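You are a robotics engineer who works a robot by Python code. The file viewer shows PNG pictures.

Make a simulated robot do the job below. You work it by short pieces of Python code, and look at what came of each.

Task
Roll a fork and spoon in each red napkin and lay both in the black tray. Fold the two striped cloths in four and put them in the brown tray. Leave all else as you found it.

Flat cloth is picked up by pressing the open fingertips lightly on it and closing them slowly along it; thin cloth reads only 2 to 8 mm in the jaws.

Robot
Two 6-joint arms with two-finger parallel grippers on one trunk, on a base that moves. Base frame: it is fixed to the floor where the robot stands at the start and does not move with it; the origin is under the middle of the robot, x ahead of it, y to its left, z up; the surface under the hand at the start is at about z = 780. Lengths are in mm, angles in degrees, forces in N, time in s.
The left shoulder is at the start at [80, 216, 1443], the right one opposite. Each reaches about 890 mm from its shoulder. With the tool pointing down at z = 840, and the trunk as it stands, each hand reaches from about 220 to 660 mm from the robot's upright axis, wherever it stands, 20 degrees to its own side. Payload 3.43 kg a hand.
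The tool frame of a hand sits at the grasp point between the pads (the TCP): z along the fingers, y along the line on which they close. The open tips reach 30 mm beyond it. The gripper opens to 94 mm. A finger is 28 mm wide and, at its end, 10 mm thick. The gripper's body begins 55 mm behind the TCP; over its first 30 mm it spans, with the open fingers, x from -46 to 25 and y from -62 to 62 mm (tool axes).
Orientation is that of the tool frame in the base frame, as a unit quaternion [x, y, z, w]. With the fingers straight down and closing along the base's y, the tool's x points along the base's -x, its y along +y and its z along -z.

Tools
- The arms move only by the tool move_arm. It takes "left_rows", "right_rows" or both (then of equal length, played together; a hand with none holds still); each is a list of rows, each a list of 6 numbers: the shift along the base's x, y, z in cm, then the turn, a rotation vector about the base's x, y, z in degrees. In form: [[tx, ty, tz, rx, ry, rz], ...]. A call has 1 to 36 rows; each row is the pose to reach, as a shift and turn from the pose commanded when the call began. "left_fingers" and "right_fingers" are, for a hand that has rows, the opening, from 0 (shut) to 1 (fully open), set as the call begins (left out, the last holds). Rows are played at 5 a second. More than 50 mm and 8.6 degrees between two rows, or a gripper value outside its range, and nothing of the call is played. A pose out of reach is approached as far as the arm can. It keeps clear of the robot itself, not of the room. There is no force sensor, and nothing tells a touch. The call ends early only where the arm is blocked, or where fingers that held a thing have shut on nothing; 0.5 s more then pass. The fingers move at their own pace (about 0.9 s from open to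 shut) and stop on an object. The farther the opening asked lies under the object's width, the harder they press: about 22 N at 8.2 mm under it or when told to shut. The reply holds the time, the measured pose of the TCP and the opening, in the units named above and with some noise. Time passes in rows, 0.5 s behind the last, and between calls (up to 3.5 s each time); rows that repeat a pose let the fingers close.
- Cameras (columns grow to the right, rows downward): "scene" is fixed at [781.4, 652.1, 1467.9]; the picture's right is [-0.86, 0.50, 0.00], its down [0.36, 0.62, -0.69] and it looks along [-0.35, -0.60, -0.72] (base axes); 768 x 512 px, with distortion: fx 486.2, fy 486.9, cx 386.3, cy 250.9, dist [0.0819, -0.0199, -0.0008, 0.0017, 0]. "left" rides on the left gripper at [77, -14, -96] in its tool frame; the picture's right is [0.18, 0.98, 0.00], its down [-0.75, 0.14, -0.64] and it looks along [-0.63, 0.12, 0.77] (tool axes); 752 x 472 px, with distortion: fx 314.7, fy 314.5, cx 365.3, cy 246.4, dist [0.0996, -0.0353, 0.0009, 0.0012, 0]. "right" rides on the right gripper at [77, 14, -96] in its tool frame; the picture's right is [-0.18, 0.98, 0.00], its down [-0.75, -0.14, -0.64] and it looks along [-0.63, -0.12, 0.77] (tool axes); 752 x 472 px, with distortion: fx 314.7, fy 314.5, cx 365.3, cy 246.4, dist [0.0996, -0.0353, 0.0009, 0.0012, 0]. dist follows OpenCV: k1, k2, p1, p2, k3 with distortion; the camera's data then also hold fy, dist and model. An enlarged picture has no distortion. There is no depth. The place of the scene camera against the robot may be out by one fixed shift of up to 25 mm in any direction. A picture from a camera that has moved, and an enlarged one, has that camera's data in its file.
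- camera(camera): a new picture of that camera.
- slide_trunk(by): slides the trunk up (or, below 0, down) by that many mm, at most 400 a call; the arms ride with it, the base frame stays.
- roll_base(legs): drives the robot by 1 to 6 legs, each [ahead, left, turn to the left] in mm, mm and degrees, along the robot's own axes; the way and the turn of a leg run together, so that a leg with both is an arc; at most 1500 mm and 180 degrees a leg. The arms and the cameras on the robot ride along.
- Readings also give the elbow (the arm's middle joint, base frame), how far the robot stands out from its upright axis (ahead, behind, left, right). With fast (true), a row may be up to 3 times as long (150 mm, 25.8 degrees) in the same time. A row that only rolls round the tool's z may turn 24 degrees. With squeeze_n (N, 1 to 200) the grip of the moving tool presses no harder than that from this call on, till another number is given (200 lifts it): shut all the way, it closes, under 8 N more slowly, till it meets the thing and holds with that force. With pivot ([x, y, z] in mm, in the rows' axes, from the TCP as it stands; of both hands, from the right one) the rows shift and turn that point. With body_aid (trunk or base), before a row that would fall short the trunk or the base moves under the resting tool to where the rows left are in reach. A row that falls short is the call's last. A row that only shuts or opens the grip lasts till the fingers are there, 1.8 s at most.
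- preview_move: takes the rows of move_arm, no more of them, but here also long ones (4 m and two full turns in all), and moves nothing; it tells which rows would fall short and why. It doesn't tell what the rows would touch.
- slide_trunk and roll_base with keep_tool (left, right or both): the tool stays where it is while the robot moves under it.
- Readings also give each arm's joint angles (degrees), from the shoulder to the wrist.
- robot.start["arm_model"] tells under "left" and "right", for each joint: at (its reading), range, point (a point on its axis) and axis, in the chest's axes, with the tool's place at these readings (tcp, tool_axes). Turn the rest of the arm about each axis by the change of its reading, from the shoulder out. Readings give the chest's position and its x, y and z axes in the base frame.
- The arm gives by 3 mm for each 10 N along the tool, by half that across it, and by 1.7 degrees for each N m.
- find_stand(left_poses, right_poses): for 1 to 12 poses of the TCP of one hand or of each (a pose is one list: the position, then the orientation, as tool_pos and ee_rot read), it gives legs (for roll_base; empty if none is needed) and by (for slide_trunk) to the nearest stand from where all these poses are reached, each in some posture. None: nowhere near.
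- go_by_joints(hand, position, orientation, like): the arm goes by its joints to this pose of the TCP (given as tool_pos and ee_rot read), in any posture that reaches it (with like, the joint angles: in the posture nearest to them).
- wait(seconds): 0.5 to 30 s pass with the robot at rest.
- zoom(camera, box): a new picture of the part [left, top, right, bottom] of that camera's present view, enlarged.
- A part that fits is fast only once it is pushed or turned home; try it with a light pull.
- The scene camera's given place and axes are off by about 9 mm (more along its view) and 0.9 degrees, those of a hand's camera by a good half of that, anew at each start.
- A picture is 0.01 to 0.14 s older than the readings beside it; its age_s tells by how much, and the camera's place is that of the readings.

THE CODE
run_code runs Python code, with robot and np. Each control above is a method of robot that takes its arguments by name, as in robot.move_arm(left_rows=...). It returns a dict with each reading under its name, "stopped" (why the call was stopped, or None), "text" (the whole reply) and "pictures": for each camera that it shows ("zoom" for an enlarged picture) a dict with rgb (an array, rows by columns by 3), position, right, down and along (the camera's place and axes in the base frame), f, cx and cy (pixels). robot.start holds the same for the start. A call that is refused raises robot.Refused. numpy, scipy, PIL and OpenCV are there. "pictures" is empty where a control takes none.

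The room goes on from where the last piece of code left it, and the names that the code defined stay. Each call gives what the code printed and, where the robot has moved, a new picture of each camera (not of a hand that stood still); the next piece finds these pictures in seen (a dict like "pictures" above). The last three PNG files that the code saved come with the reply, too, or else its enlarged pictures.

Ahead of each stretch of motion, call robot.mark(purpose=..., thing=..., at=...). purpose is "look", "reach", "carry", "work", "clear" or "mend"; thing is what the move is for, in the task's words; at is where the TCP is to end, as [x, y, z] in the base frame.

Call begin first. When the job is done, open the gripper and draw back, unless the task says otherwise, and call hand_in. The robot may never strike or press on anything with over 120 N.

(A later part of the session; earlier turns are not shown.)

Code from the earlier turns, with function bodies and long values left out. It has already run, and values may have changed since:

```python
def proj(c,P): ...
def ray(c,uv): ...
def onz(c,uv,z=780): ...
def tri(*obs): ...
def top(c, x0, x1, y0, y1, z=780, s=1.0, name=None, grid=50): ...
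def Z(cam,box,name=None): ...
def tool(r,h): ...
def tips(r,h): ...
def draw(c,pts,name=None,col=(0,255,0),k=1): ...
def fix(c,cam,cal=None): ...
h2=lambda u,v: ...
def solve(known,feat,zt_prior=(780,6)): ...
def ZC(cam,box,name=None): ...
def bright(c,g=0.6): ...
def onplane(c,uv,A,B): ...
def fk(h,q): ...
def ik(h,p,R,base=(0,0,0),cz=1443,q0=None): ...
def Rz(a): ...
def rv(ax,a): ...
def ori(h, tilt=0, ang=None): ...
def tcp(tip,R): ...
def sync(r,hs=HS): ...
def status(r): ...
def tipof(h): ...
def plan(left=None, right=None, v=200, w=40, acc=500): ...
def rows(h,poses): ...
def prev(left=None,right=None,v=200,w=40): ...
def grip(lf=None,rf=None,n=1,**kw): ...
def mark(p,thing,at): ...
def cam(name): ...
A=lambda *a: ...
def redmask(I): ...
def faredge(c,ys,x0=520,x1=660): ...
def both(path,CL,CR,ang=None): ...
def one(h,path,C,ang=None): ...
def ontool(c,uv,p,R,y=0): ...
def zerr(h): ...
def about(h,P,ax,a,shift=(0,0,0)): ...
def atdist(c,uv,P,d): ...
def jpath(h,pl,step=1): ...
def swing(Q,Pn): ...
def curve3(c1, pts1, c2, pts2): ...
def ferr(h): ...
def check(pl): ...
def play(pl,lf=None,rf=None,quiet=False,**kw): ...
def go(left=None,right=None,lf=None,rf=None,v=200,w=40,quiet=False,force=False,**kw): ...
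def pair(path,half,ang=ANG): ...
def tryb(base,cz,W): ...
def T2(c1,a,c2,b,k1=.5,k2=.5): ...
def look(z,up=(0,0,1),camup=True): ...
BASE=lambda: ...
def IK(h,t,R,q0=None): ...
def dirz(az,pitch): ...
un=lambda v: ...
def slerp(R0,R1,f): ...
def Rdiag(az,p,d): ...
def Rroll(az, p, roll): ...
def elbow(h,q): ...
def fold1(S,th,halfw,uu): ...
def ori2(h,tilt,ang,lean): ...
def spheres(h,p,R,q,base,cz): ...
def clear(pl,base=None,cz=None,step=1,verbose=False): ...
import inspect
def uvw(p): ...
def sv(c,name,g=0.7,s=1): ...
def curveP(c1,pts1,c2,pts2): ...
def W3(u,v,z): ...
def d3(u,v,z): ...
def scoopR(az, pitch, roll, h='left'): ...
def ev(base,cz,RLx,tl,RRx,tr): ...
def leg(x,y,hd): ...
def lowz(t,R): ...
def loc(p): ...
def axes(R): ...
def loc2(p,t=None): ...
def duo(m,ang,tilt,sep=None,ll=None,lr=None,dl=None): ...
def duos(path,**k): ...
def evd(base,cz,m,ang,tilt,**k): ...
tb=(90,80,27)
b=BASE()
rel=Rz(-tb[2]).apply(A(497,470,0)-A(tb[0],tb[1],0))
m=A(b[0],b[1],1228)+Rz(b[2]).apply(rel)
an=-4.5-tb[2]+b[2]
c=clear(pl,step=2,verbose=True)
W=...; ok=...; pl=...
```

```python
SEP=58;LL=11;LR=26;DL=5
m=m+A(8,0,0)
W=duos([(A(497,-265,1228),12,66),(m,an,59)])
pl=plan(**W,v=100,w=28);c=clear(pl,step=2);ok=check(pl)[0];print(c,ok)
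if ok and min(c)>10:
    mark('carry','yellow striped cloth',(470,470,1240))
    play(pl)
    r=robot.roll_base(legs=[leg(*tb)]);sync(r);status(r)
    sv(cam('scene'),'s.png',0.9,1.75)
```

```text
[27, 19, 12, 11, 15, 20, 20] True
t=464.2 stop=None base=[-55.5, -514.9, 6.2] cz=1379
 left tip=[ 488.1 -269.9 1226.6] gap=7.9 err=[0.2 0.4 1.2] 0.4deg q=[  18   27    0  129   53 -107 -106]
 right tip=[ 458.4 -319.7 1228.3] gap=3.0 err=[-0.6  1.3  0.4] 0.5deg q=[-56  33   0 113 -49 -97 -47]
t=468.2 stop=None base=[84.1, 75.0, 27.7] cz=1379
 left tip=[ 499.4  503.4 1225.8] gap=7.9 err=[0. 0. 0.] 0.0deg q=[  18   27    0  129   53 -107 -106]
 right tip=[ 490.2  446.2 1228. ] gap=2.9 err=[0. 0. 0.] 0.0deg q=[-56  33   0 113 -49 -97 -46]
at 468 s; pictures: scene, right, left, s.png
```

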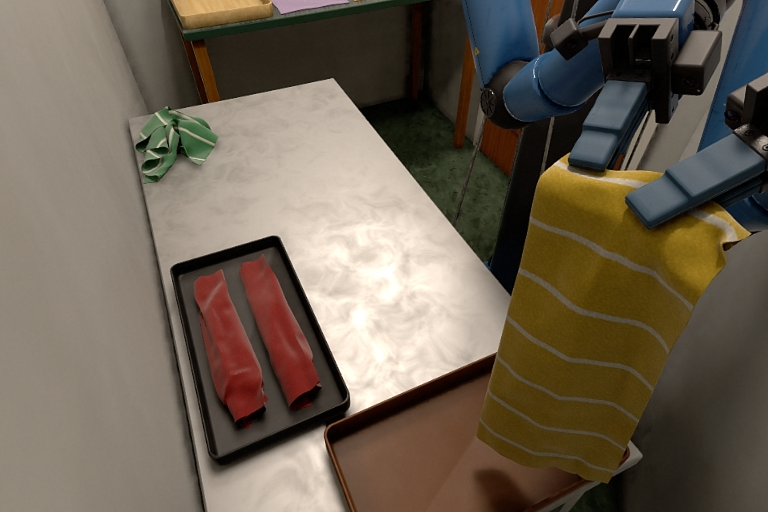

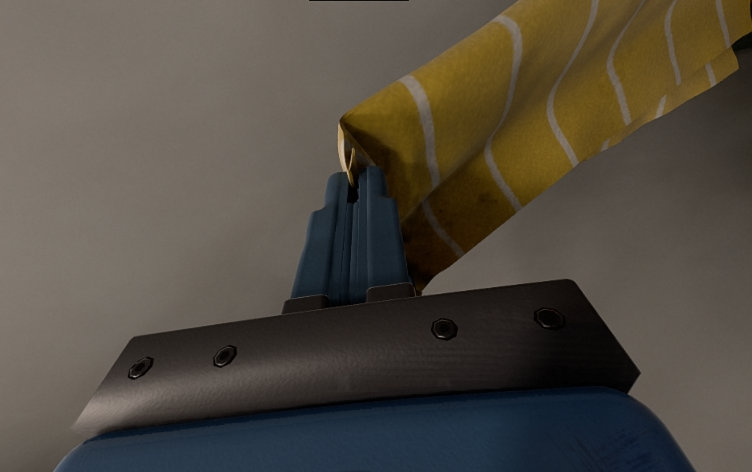

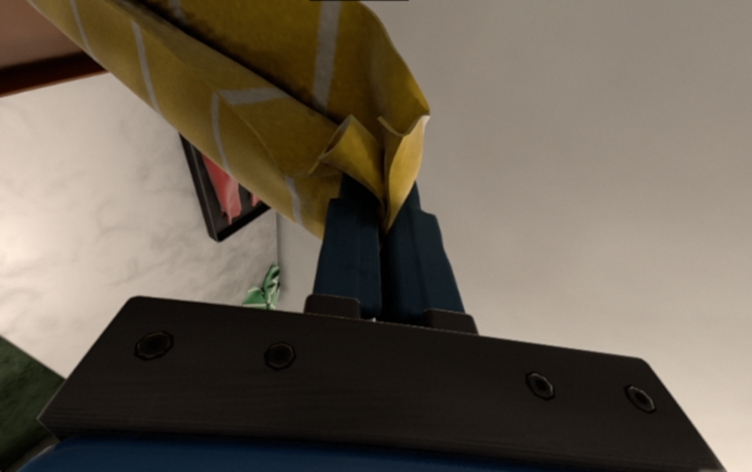

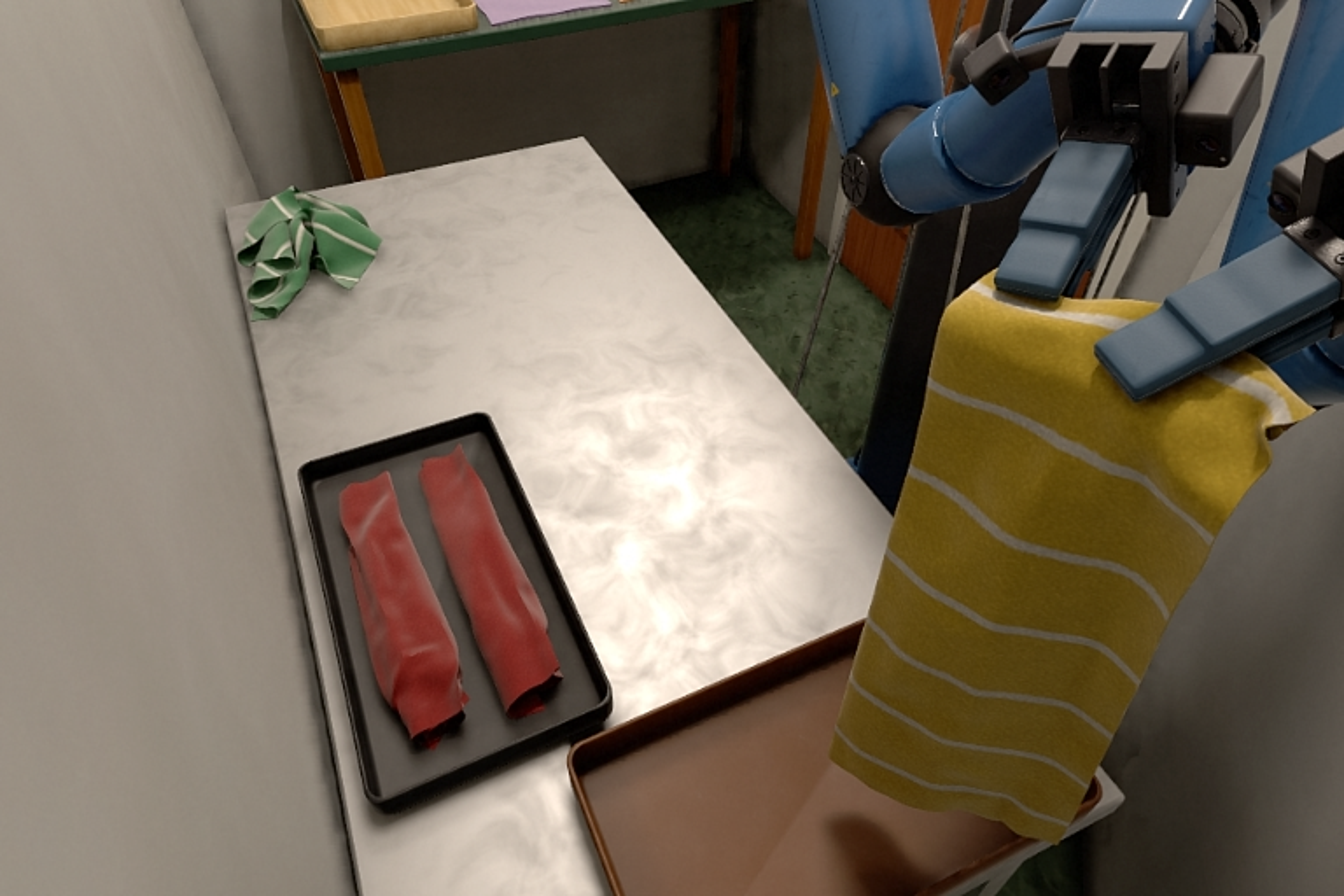

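```python
cs=cam('scene');sv(cs,'s.png',0.9,1.75);sv(cam('right'),'r.png',0.8,2);sv(cam('left'),'l.png',0.8,2)
```

```text
at 473 s; pictures: s.png, r.png, l.png
```

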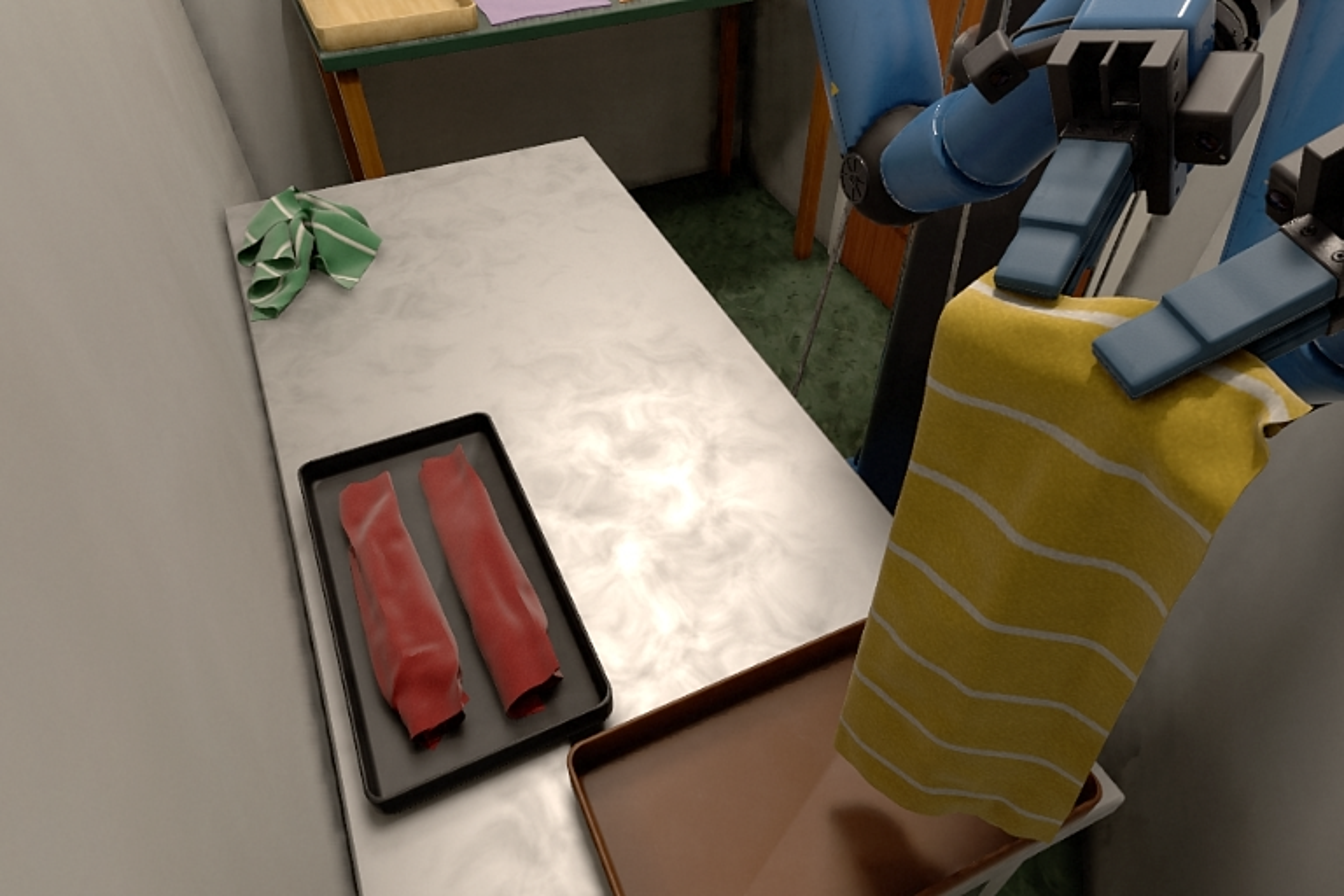

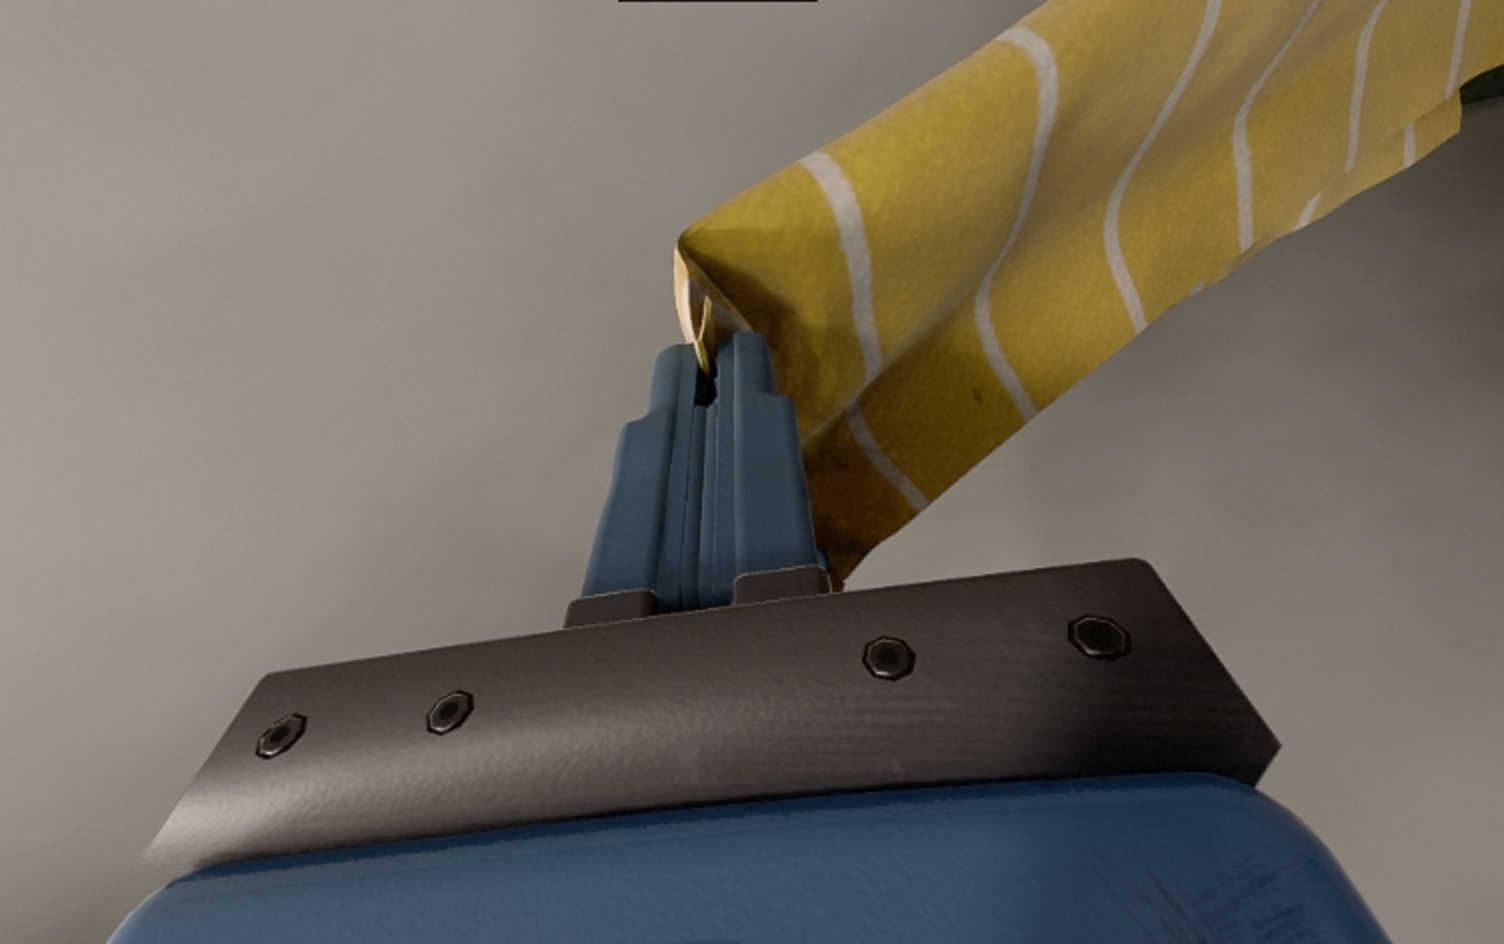

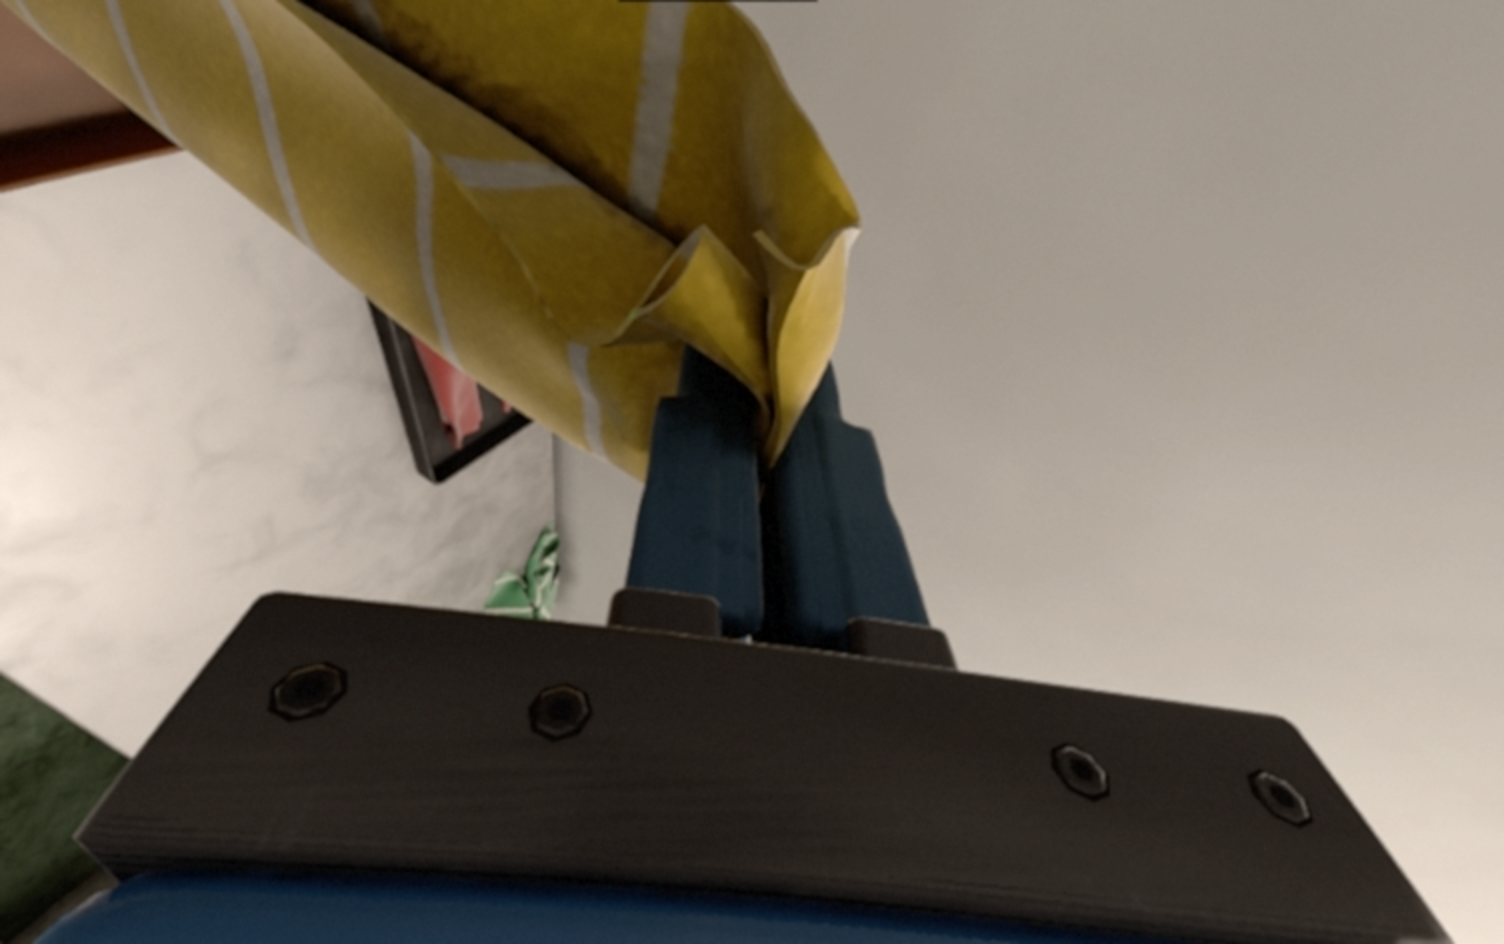

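```python
k=768/1344;cr=cam('right')
print(T2(cs,(1052,841),cr,(1460,132),k,0.5));print(T2(cs,(1062,822),cr,(1410,165),k,0.5));print(T2(cs,(1087,783),cr,(1303,228),k,0.5))
for z in (835,850,865):
    print(z,onz(cs,np.array([(835,750),(910,810),(1052,841)])*k,z).tolist())
print('tray',onz(cs,np.array([(1101,795),(570,755),(865,620)])*k,811).tolist())
sync(robot.wait(seconds=0.5)) if False else None
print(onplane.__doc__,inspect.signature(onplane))
```

```text
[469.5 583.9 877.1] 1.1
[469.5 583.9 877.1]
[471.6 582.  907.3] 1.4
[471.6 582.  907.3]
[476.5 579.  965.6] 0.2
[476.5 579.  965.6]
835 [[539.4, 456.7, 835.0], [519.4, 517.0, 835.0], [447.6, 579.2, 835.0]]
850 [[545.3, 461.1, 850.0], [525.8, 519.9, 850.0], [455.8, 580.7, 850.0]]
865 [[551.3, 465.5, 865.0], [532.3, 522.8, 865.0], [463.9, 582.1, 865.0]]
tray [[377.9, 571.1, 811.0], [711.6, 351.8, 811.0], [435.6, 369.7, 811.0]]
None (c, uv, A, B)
at 473 s; pictures: none, as the robot has not moved
```

```python
SEP=60;LL=8;LR=26;DL=19
W=duos([(A(480,450,1190),-4.5,52)])
pl=plan(**W,v=60,w=20);c=clear(pl,step=2,verbose=True);ok,t=check(pl);print(c,ok,t[:300])
if ok and min(c)>8:
    mark('carry','yellow striped cloth',tcp(*W['left'][-1]))
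    play(pl)
    cs=cam('scene');cr=cam('right');sv(cs,'s.png',0.9,1.75);sv(cr,'r.png',0.8,2)
```

```text
0 20 [0, 0] [  18   26    0  129   52 -107 -106] [-56  33   0 113 -49 -97 -46]
2 21 [0, 0] [  16   25    0  130   49 -108 -106] [-56  31   0 115 -47 -99 -45]
4 23 [0, 0] [  14   22    0  131   45 -109 -107] [ -56   29    0  117  -46 -101  -44]
6 24 [0, 0] [  13   22    0  132   44 -110 -107] [ -56   28    0  118  -45 -101  -43]
6 24 [0, 0] [  13   22    0  132   44 -110 -107] [ -56   28    0  118  -45 -101  -43]
[20, 21, 23, 24, 24] True every row is in reach
t=474.4 stop=None base=[84.1, 74.8, 27.7] cz=1379
 left tip=[ 497.2  477.1 1178.5] gap=7.9 err=[-0.1 -1.7  0.2] 0.3deg q=[  12   22    0  132   43 -110 -107]
 right tip=[ 477.3  418.7 1190.1] gap=2.9 err=[-0.3 -1.3  0.1] 0.1deg q=[ -56   28    0  118  -45 -102  -43]
at 475 s; pictures: scene, right, left, s.png, r.png
```

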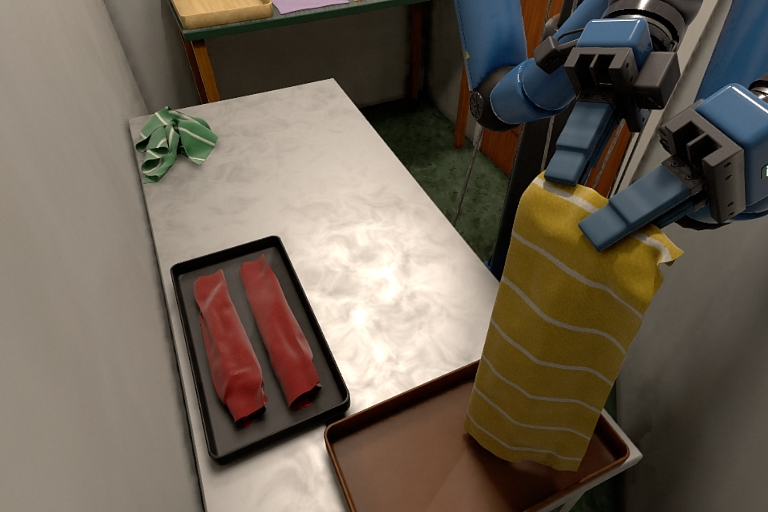

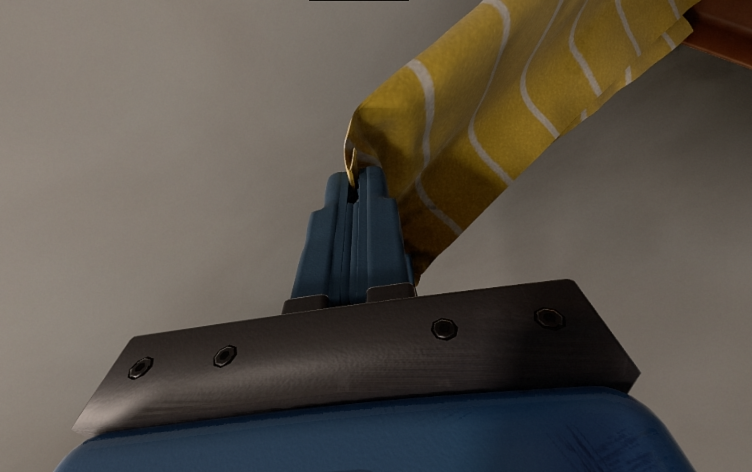

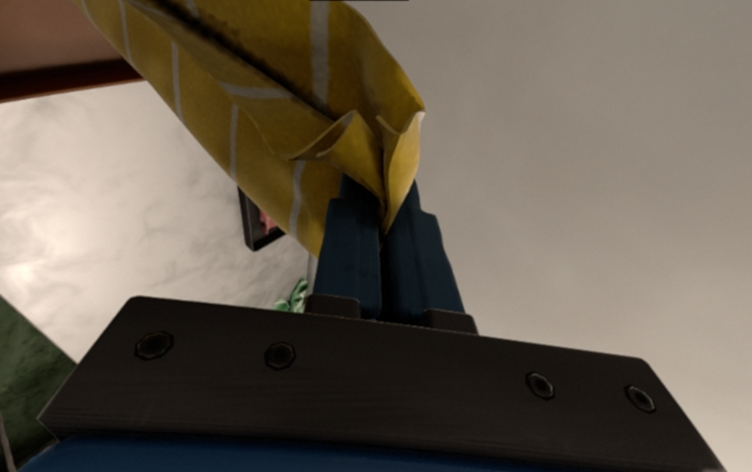

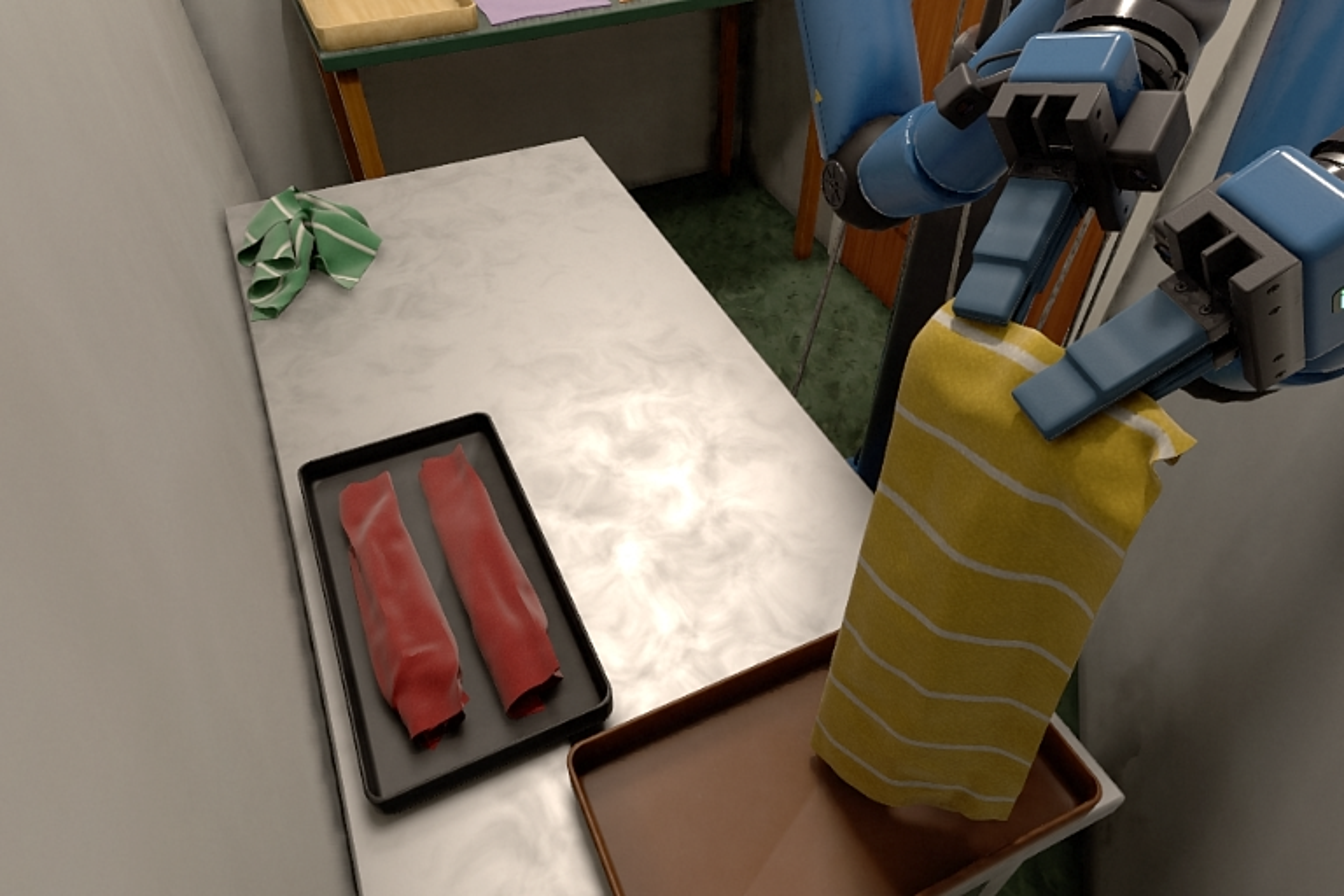

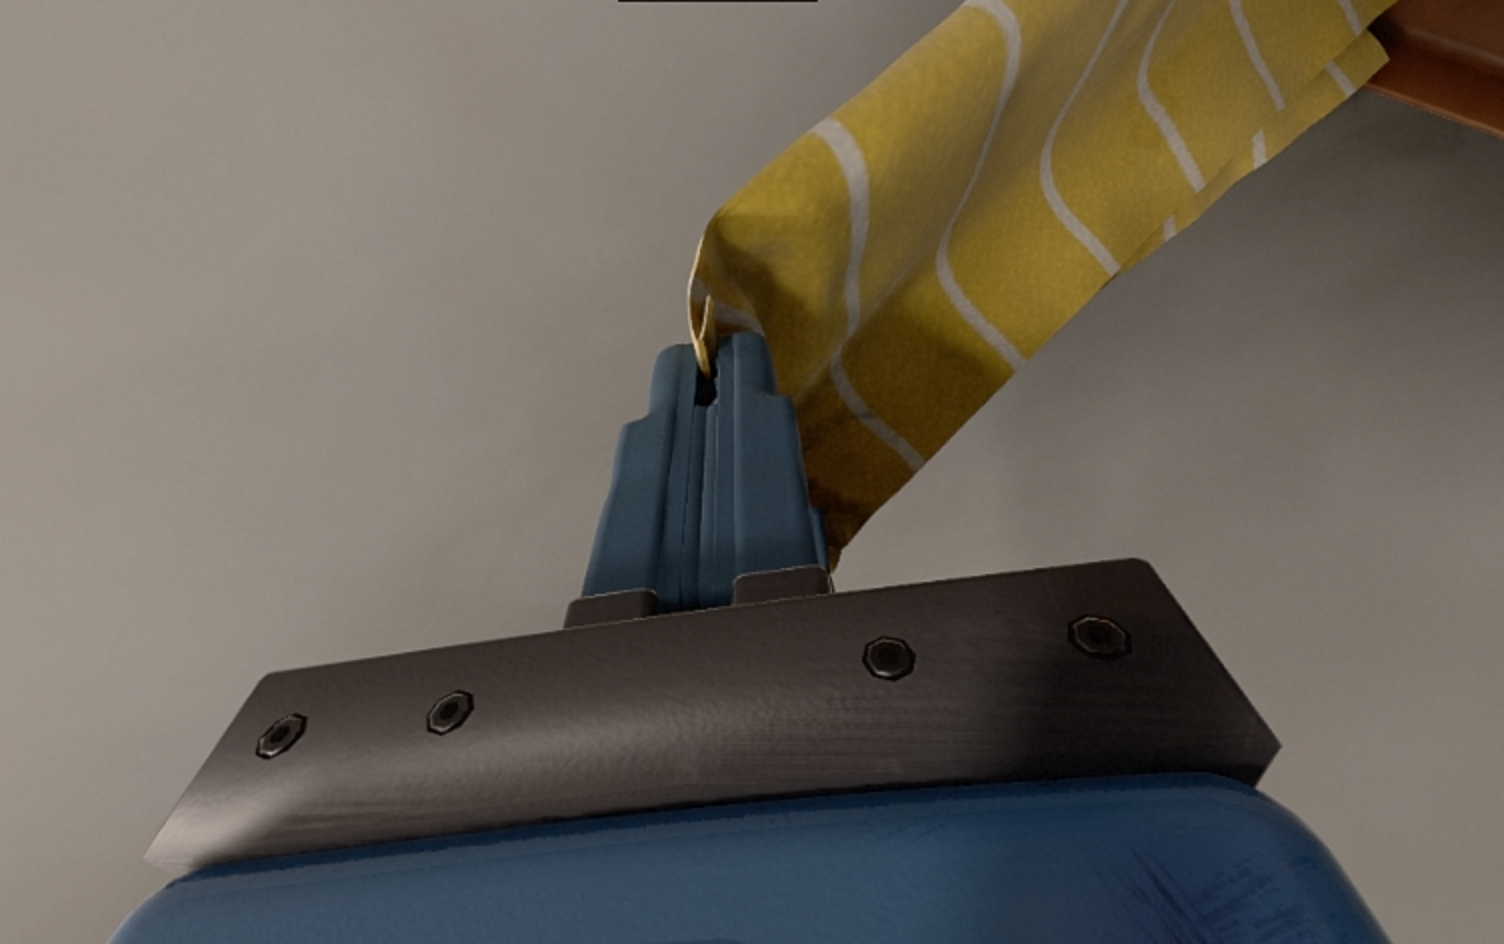

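```python
cs=cam('scene');cr=cam('right');sv(cs,'s.png',0.9,1.75)
T2(cs,(1005,820),cr,(1388,58),k,0.5);T2(cs,(1014,801),cr,(1350,88),k,0.5);T2(cs,(1032,764),cr,(1258,160),k,0.5)
for z in (800,812,825):
    print(z,onz(cs,np.array([(812,747),(895,805),(1005,820)])*k,z).tolist())
sv(ZC('scene',[420,360,660,512]),'sz.png',0.8)
```

```text
[459.9 552.8 824.8] 0.5
[461.1 550.2 854.6] 0.3
[466.1 547.4 914.4] 0.6
800 [[540.0, 435.8, 800.0], [511.9, 501.9, 800.0], [447.6, 549.1, 800.0]]
812 [[544.5, 439.5, 812.0], [516.9, 504.4, 812.0], [453.8, 550.8, 812.0]]
825 [[549.4, 443.5, 825.0], [522.3, 507.1, 825.0], [460.5, 552.5, 825.0]]
at 475 s; pictures: s.png, sz.png
```

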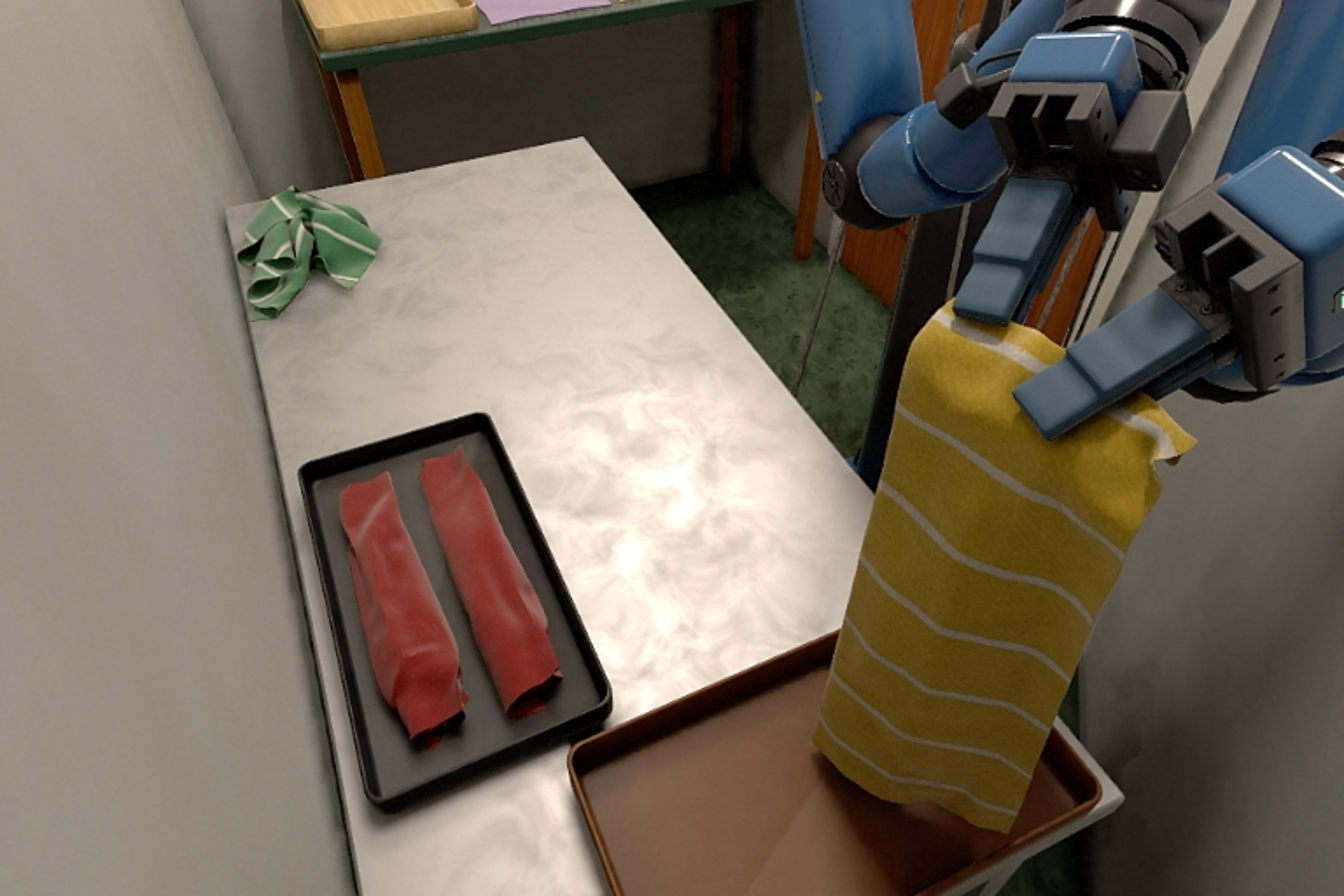

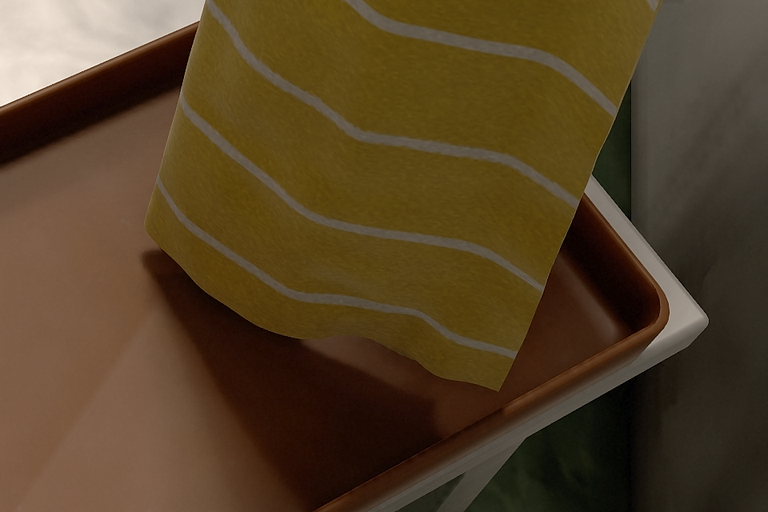

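```python
for m,an,ti in [((430,432,1178),-4.5,52),((430,432,1178),-4.5,60),((435,432,1178),-18,55),((440,432,1178),-25,55),((450,432,1178),-25,50),((440,432,1178),-15,50)]:
    W=duos([(A(*m),an,ti)]);pl=plan(**W,v=60,w=20);ok,t=check(pl)
    print(m,an,ti,*evd(BASE(),1379,m,an,ti),ok,t[30:130] if not ok else '')
for m,an,ti in [((770,432,960),-4.5,50),((780,432,940),-4.5,50)]: print(m,*evd(BASE(),1379,m,an,ti))
```

```text
(430, 432, 1178) -4.5 52 24 [16, 15, 0, 140, 47, -112, -107] 0 [-62, 25, 0, 122, -50, -104, -40] 0 False ow 3, 4, 5, 6, 7, 8 (row 3: the arm would meet the robot's body; short by 5.0 mm and 0.0 degrees; no
(430, 432, 1178) -4.5 60 24 [19, 9, 0, 141, 51, -102, -112] 0 [-65, 22, 0, 120, -57, -98, -41] 0 False ow 3, 4, 5, 6, 7, 8 (row 3: the arm would meet the robot's body; short by 9.0 mm and 1.0 degrees; no
(435, 432, 1178) -18 55 24 [18, 18, 0, 132, 59, -112, -116] 0 [-66, 29, 0, 111, -63, -108, -31] 0 False ow 3, 4, 5, 6, 7, 8 (row 3: the arm would meet the robot's body; short by 11.0 mm and 3.0 degrees; n
(440, 432, 1178) -25 55 24 [18, 20, 0, 127, 63, -114, -120] 0 [-66, 32, 0, 106, -66, -111, -27] 0 False ow 3, 4, 5, 6, 7, 8 (row 3: the arm would meet the robot's body; short by 11.0 mm and 4.0 degrees; n
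(450, 432, 1178) -25 50 24 [16, 22, 0, 126, 59, -115, -119] 9 [-63, 33, 0, 107, -61, -113, -26] 0 False w 6, 7, 8 (row 6: joint 5 at its end (1 is at the shoulder); short by 3.0 mm and 2.0 degrees; the la
(440, 432, 1178) -15 50 24 [16, 19, 0, 133, 53, -115, -112] 3 [-63, 29, 0, 115, -56, -109, -33] 0 False ow 3, 4, 5, 6, 7 (row 3: the arm would meet the robot's body; short by 11.0 mm and 2.0 degrees; no c
(770, 432, 960) 24 [-8, 44, 0, 45, 36, -50, -132] 0 [-21, 28, 0, 73, -22, -50, -43] 0
(780, 432, 940) 24 [-8, 49, 0, 32, 40, -43, -139] 0 [-20, 29, 0, 67, -23, -45, -41] 0
at 475 s; pictures: scene
```

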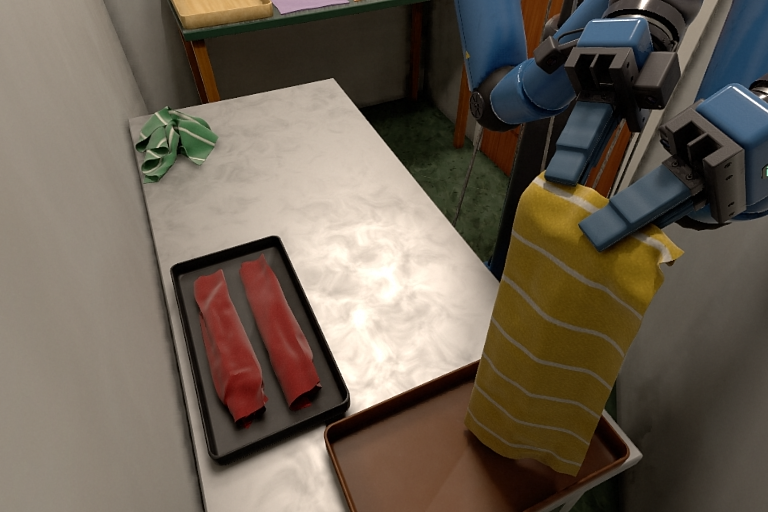

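```python
b=BASE();tb=(b[0]-50,b[1]-22,b[2])
path=[(A(458,428,1168),-6,52),(A(525,428,1120),-8,53),(A(625,429,1062),-8,56),(A(748,431,972),-4.5,58)]
for p in path: print(evd(tb,1379,*p))
mark('carry','yellow striped cloth',(420,430,1200))
r=robot.roll_base(legs=[leg(*tb)]);sync(r);status(r)
sv(cam('scene'),'s.png',0.9,1.75)
```

```text
(24, [10, 21, 0, 126, 41, -105, -111], 0, [-52, 27, 0, 115, -43, -98, -41], 0)
(24, [5, 22, 0, 111, 39, -92, -118], 0, [-45, 24, 0, 108, -39, -87, -38], 0)
(24, [0, 29, 0, 86, 38, -73, -127], 0, [-34, 24, 0, 94, -36, -69, -37], 0)
(24, [-6, 52, 0, 27, 53, -39, -151], 0, [-22, 32, 0, 63, -33, -41, -36], 0)
t=476.8 stop=None base=[35.4, 52.2, 27.9] cz=1379
 left tip=[ 443.   453.6 1180.6] gap=7.9 err=[0. 0. 0.] 0.0deg q=[  12   22    0  132   43 -110 -107]
 right tip=[ 423.1  394.8 1192.3] gap=2.9 err=[0. 0. 0.] 0.0deg q=[ -56   28    0  118  -45 -102  -43]
at 477 s; pictures: scene, right, left, s.png
```

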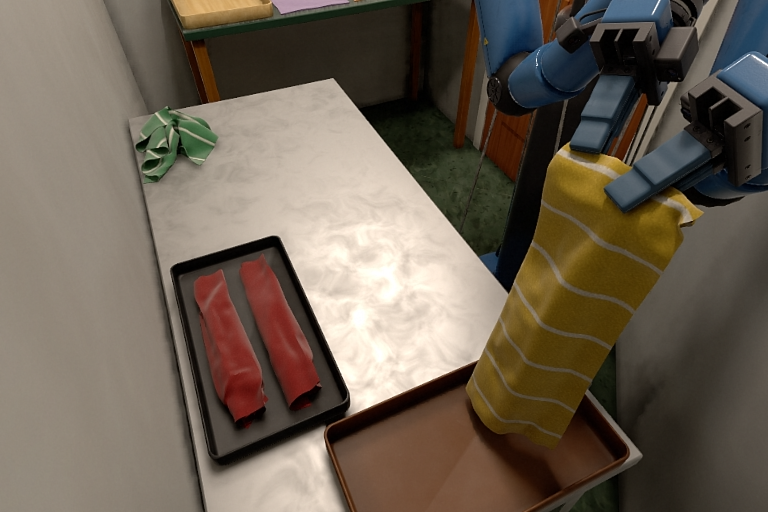

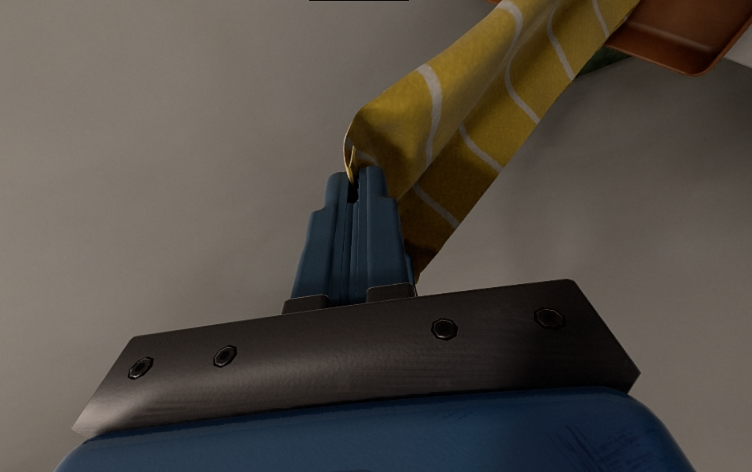

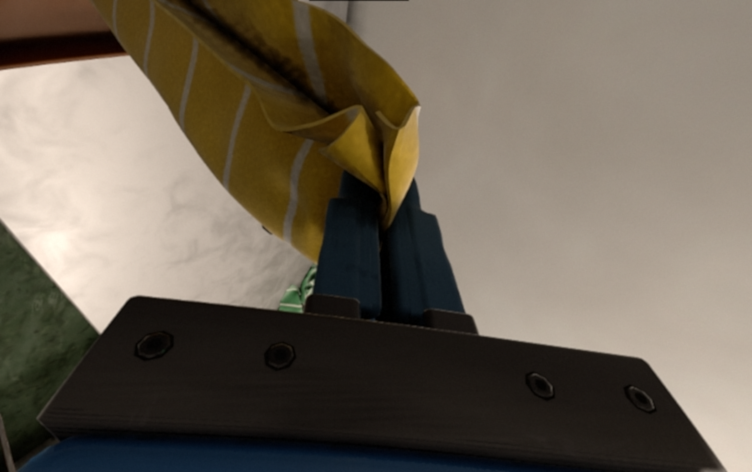

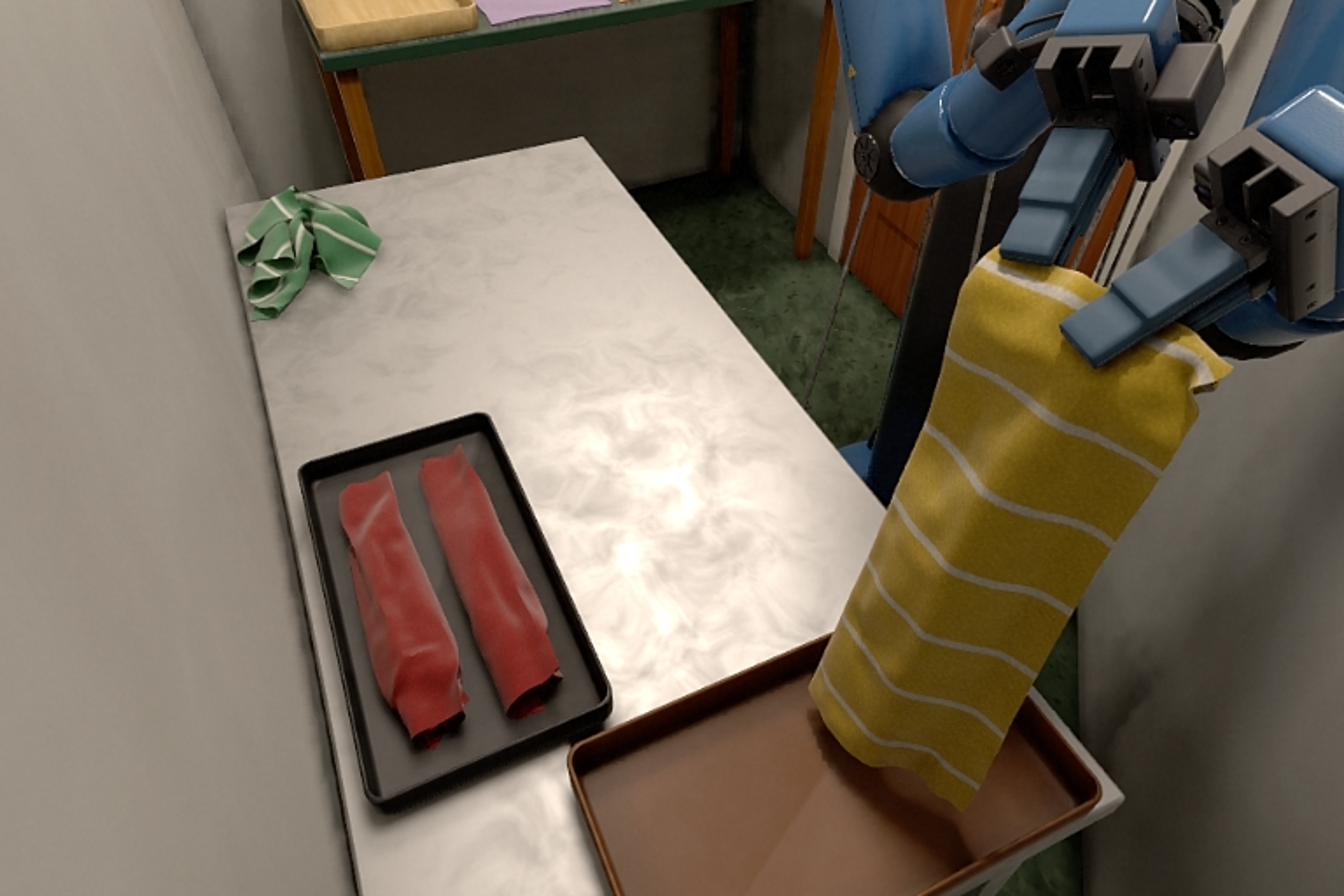

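```python
cs=cam('scene');sv(cs,'s.png',0.9,1.75);print(robot.camera(camera='scene')['time_s'])
```

```text
Traceback (most recent call last):
  File "code223", line 1, in <module>
    cs=cam('scene');sv(cs,'s.png',0.9,1.75);print(robot.camera(camera='scene')['time_s'])
                                                  ~~~~~~~~~~~~~~~~~~~~~~~~~~~~^^^^^^^^^^
KeyError: 'time_s'
at 481 s; pictures: s.png
```

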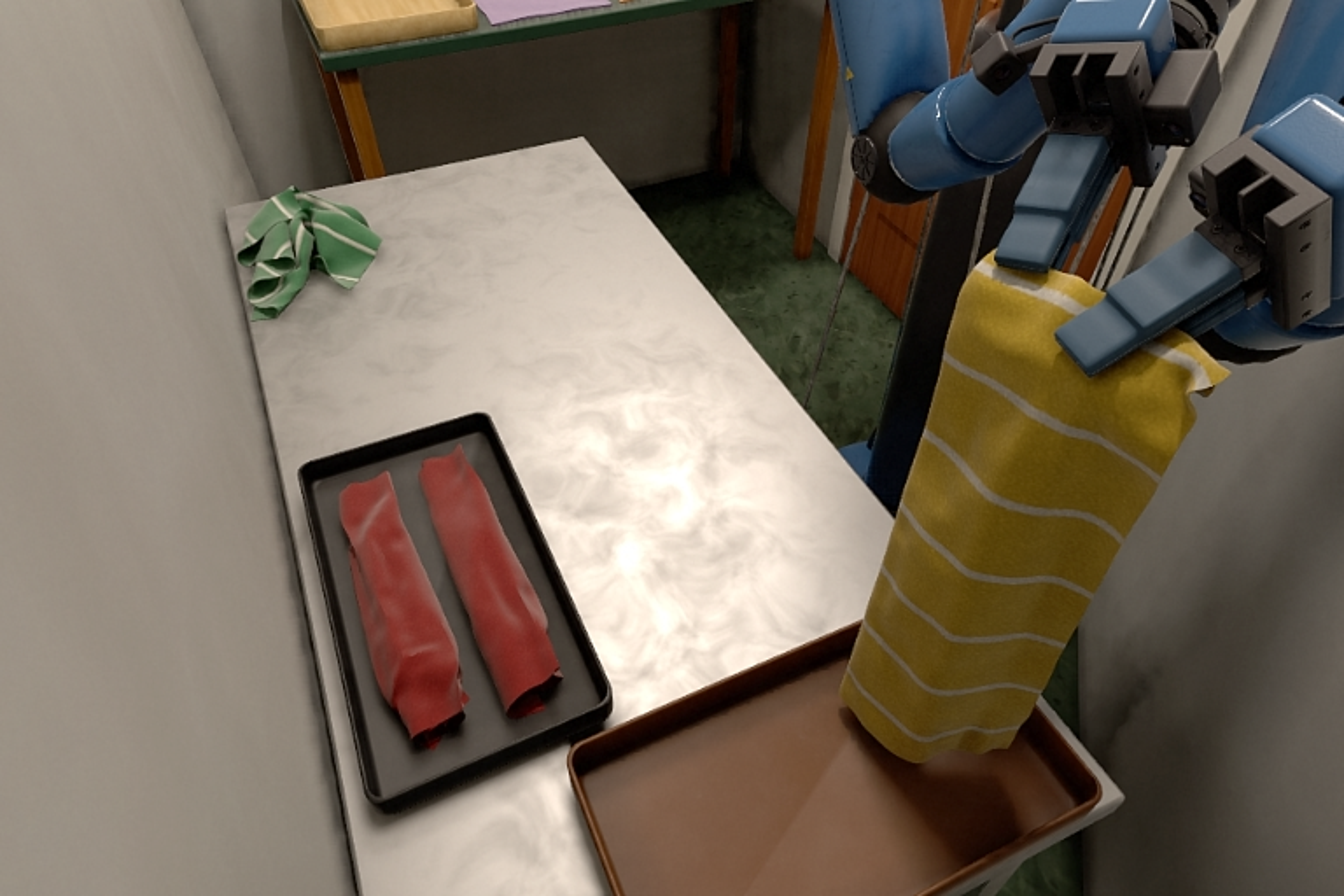

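```python
print(onz(cs,np.array([(840,690),(915,762),(1010,745)])*k,808).tolist())
path=[(A(455,428,1170),-6,52),(A(525,428,1122),-8,53),(A(625,429,1064),-8,56),(A(733,430,987),-5,58)]
W=duos(path);pl=plan(**W,v=[90,130,130,120],w=20);c=clear(pl,step=3);ok,t=check(pl);print(c,ok,t[:200])
if ok and min(c)>8:
    mark('work','yellow striped cloth',tcp(*W['left'][-1]))
    play(pl)
    cs=cam('scene');sv(cs,'s.png',0.9,1.75);sv(cam('right'),'r.png',0.8,2);sv(cam('left'),'l.png',0.8,2)
```

```text
[[494.1, 410.7, 808.0], [480.5, 486.1, 808.0], [406.6, 511.2, 808.0]]
[24, 24, 24, 24, 24, 24, 24] True every row is in reach
t=487.9 stop=None base=[33.7, 52.3, 27.9] cz=1379
 left tip=[754.5 459.7 975.5] gap=7.9 err=[ 2.9  1.2 -1.4] 0.1deg q=[  -5   46    0   41   46  -45 -143]
 right tip=[734.7 401.8 984.9] gap=3.0 err=[ 4.3  1.8 -1.9] 0.5deg q=[-23  31   0  67 -33 -45 -37]
at 488 s; pictures: scene, right, left, s.png, r.png, l.png
```

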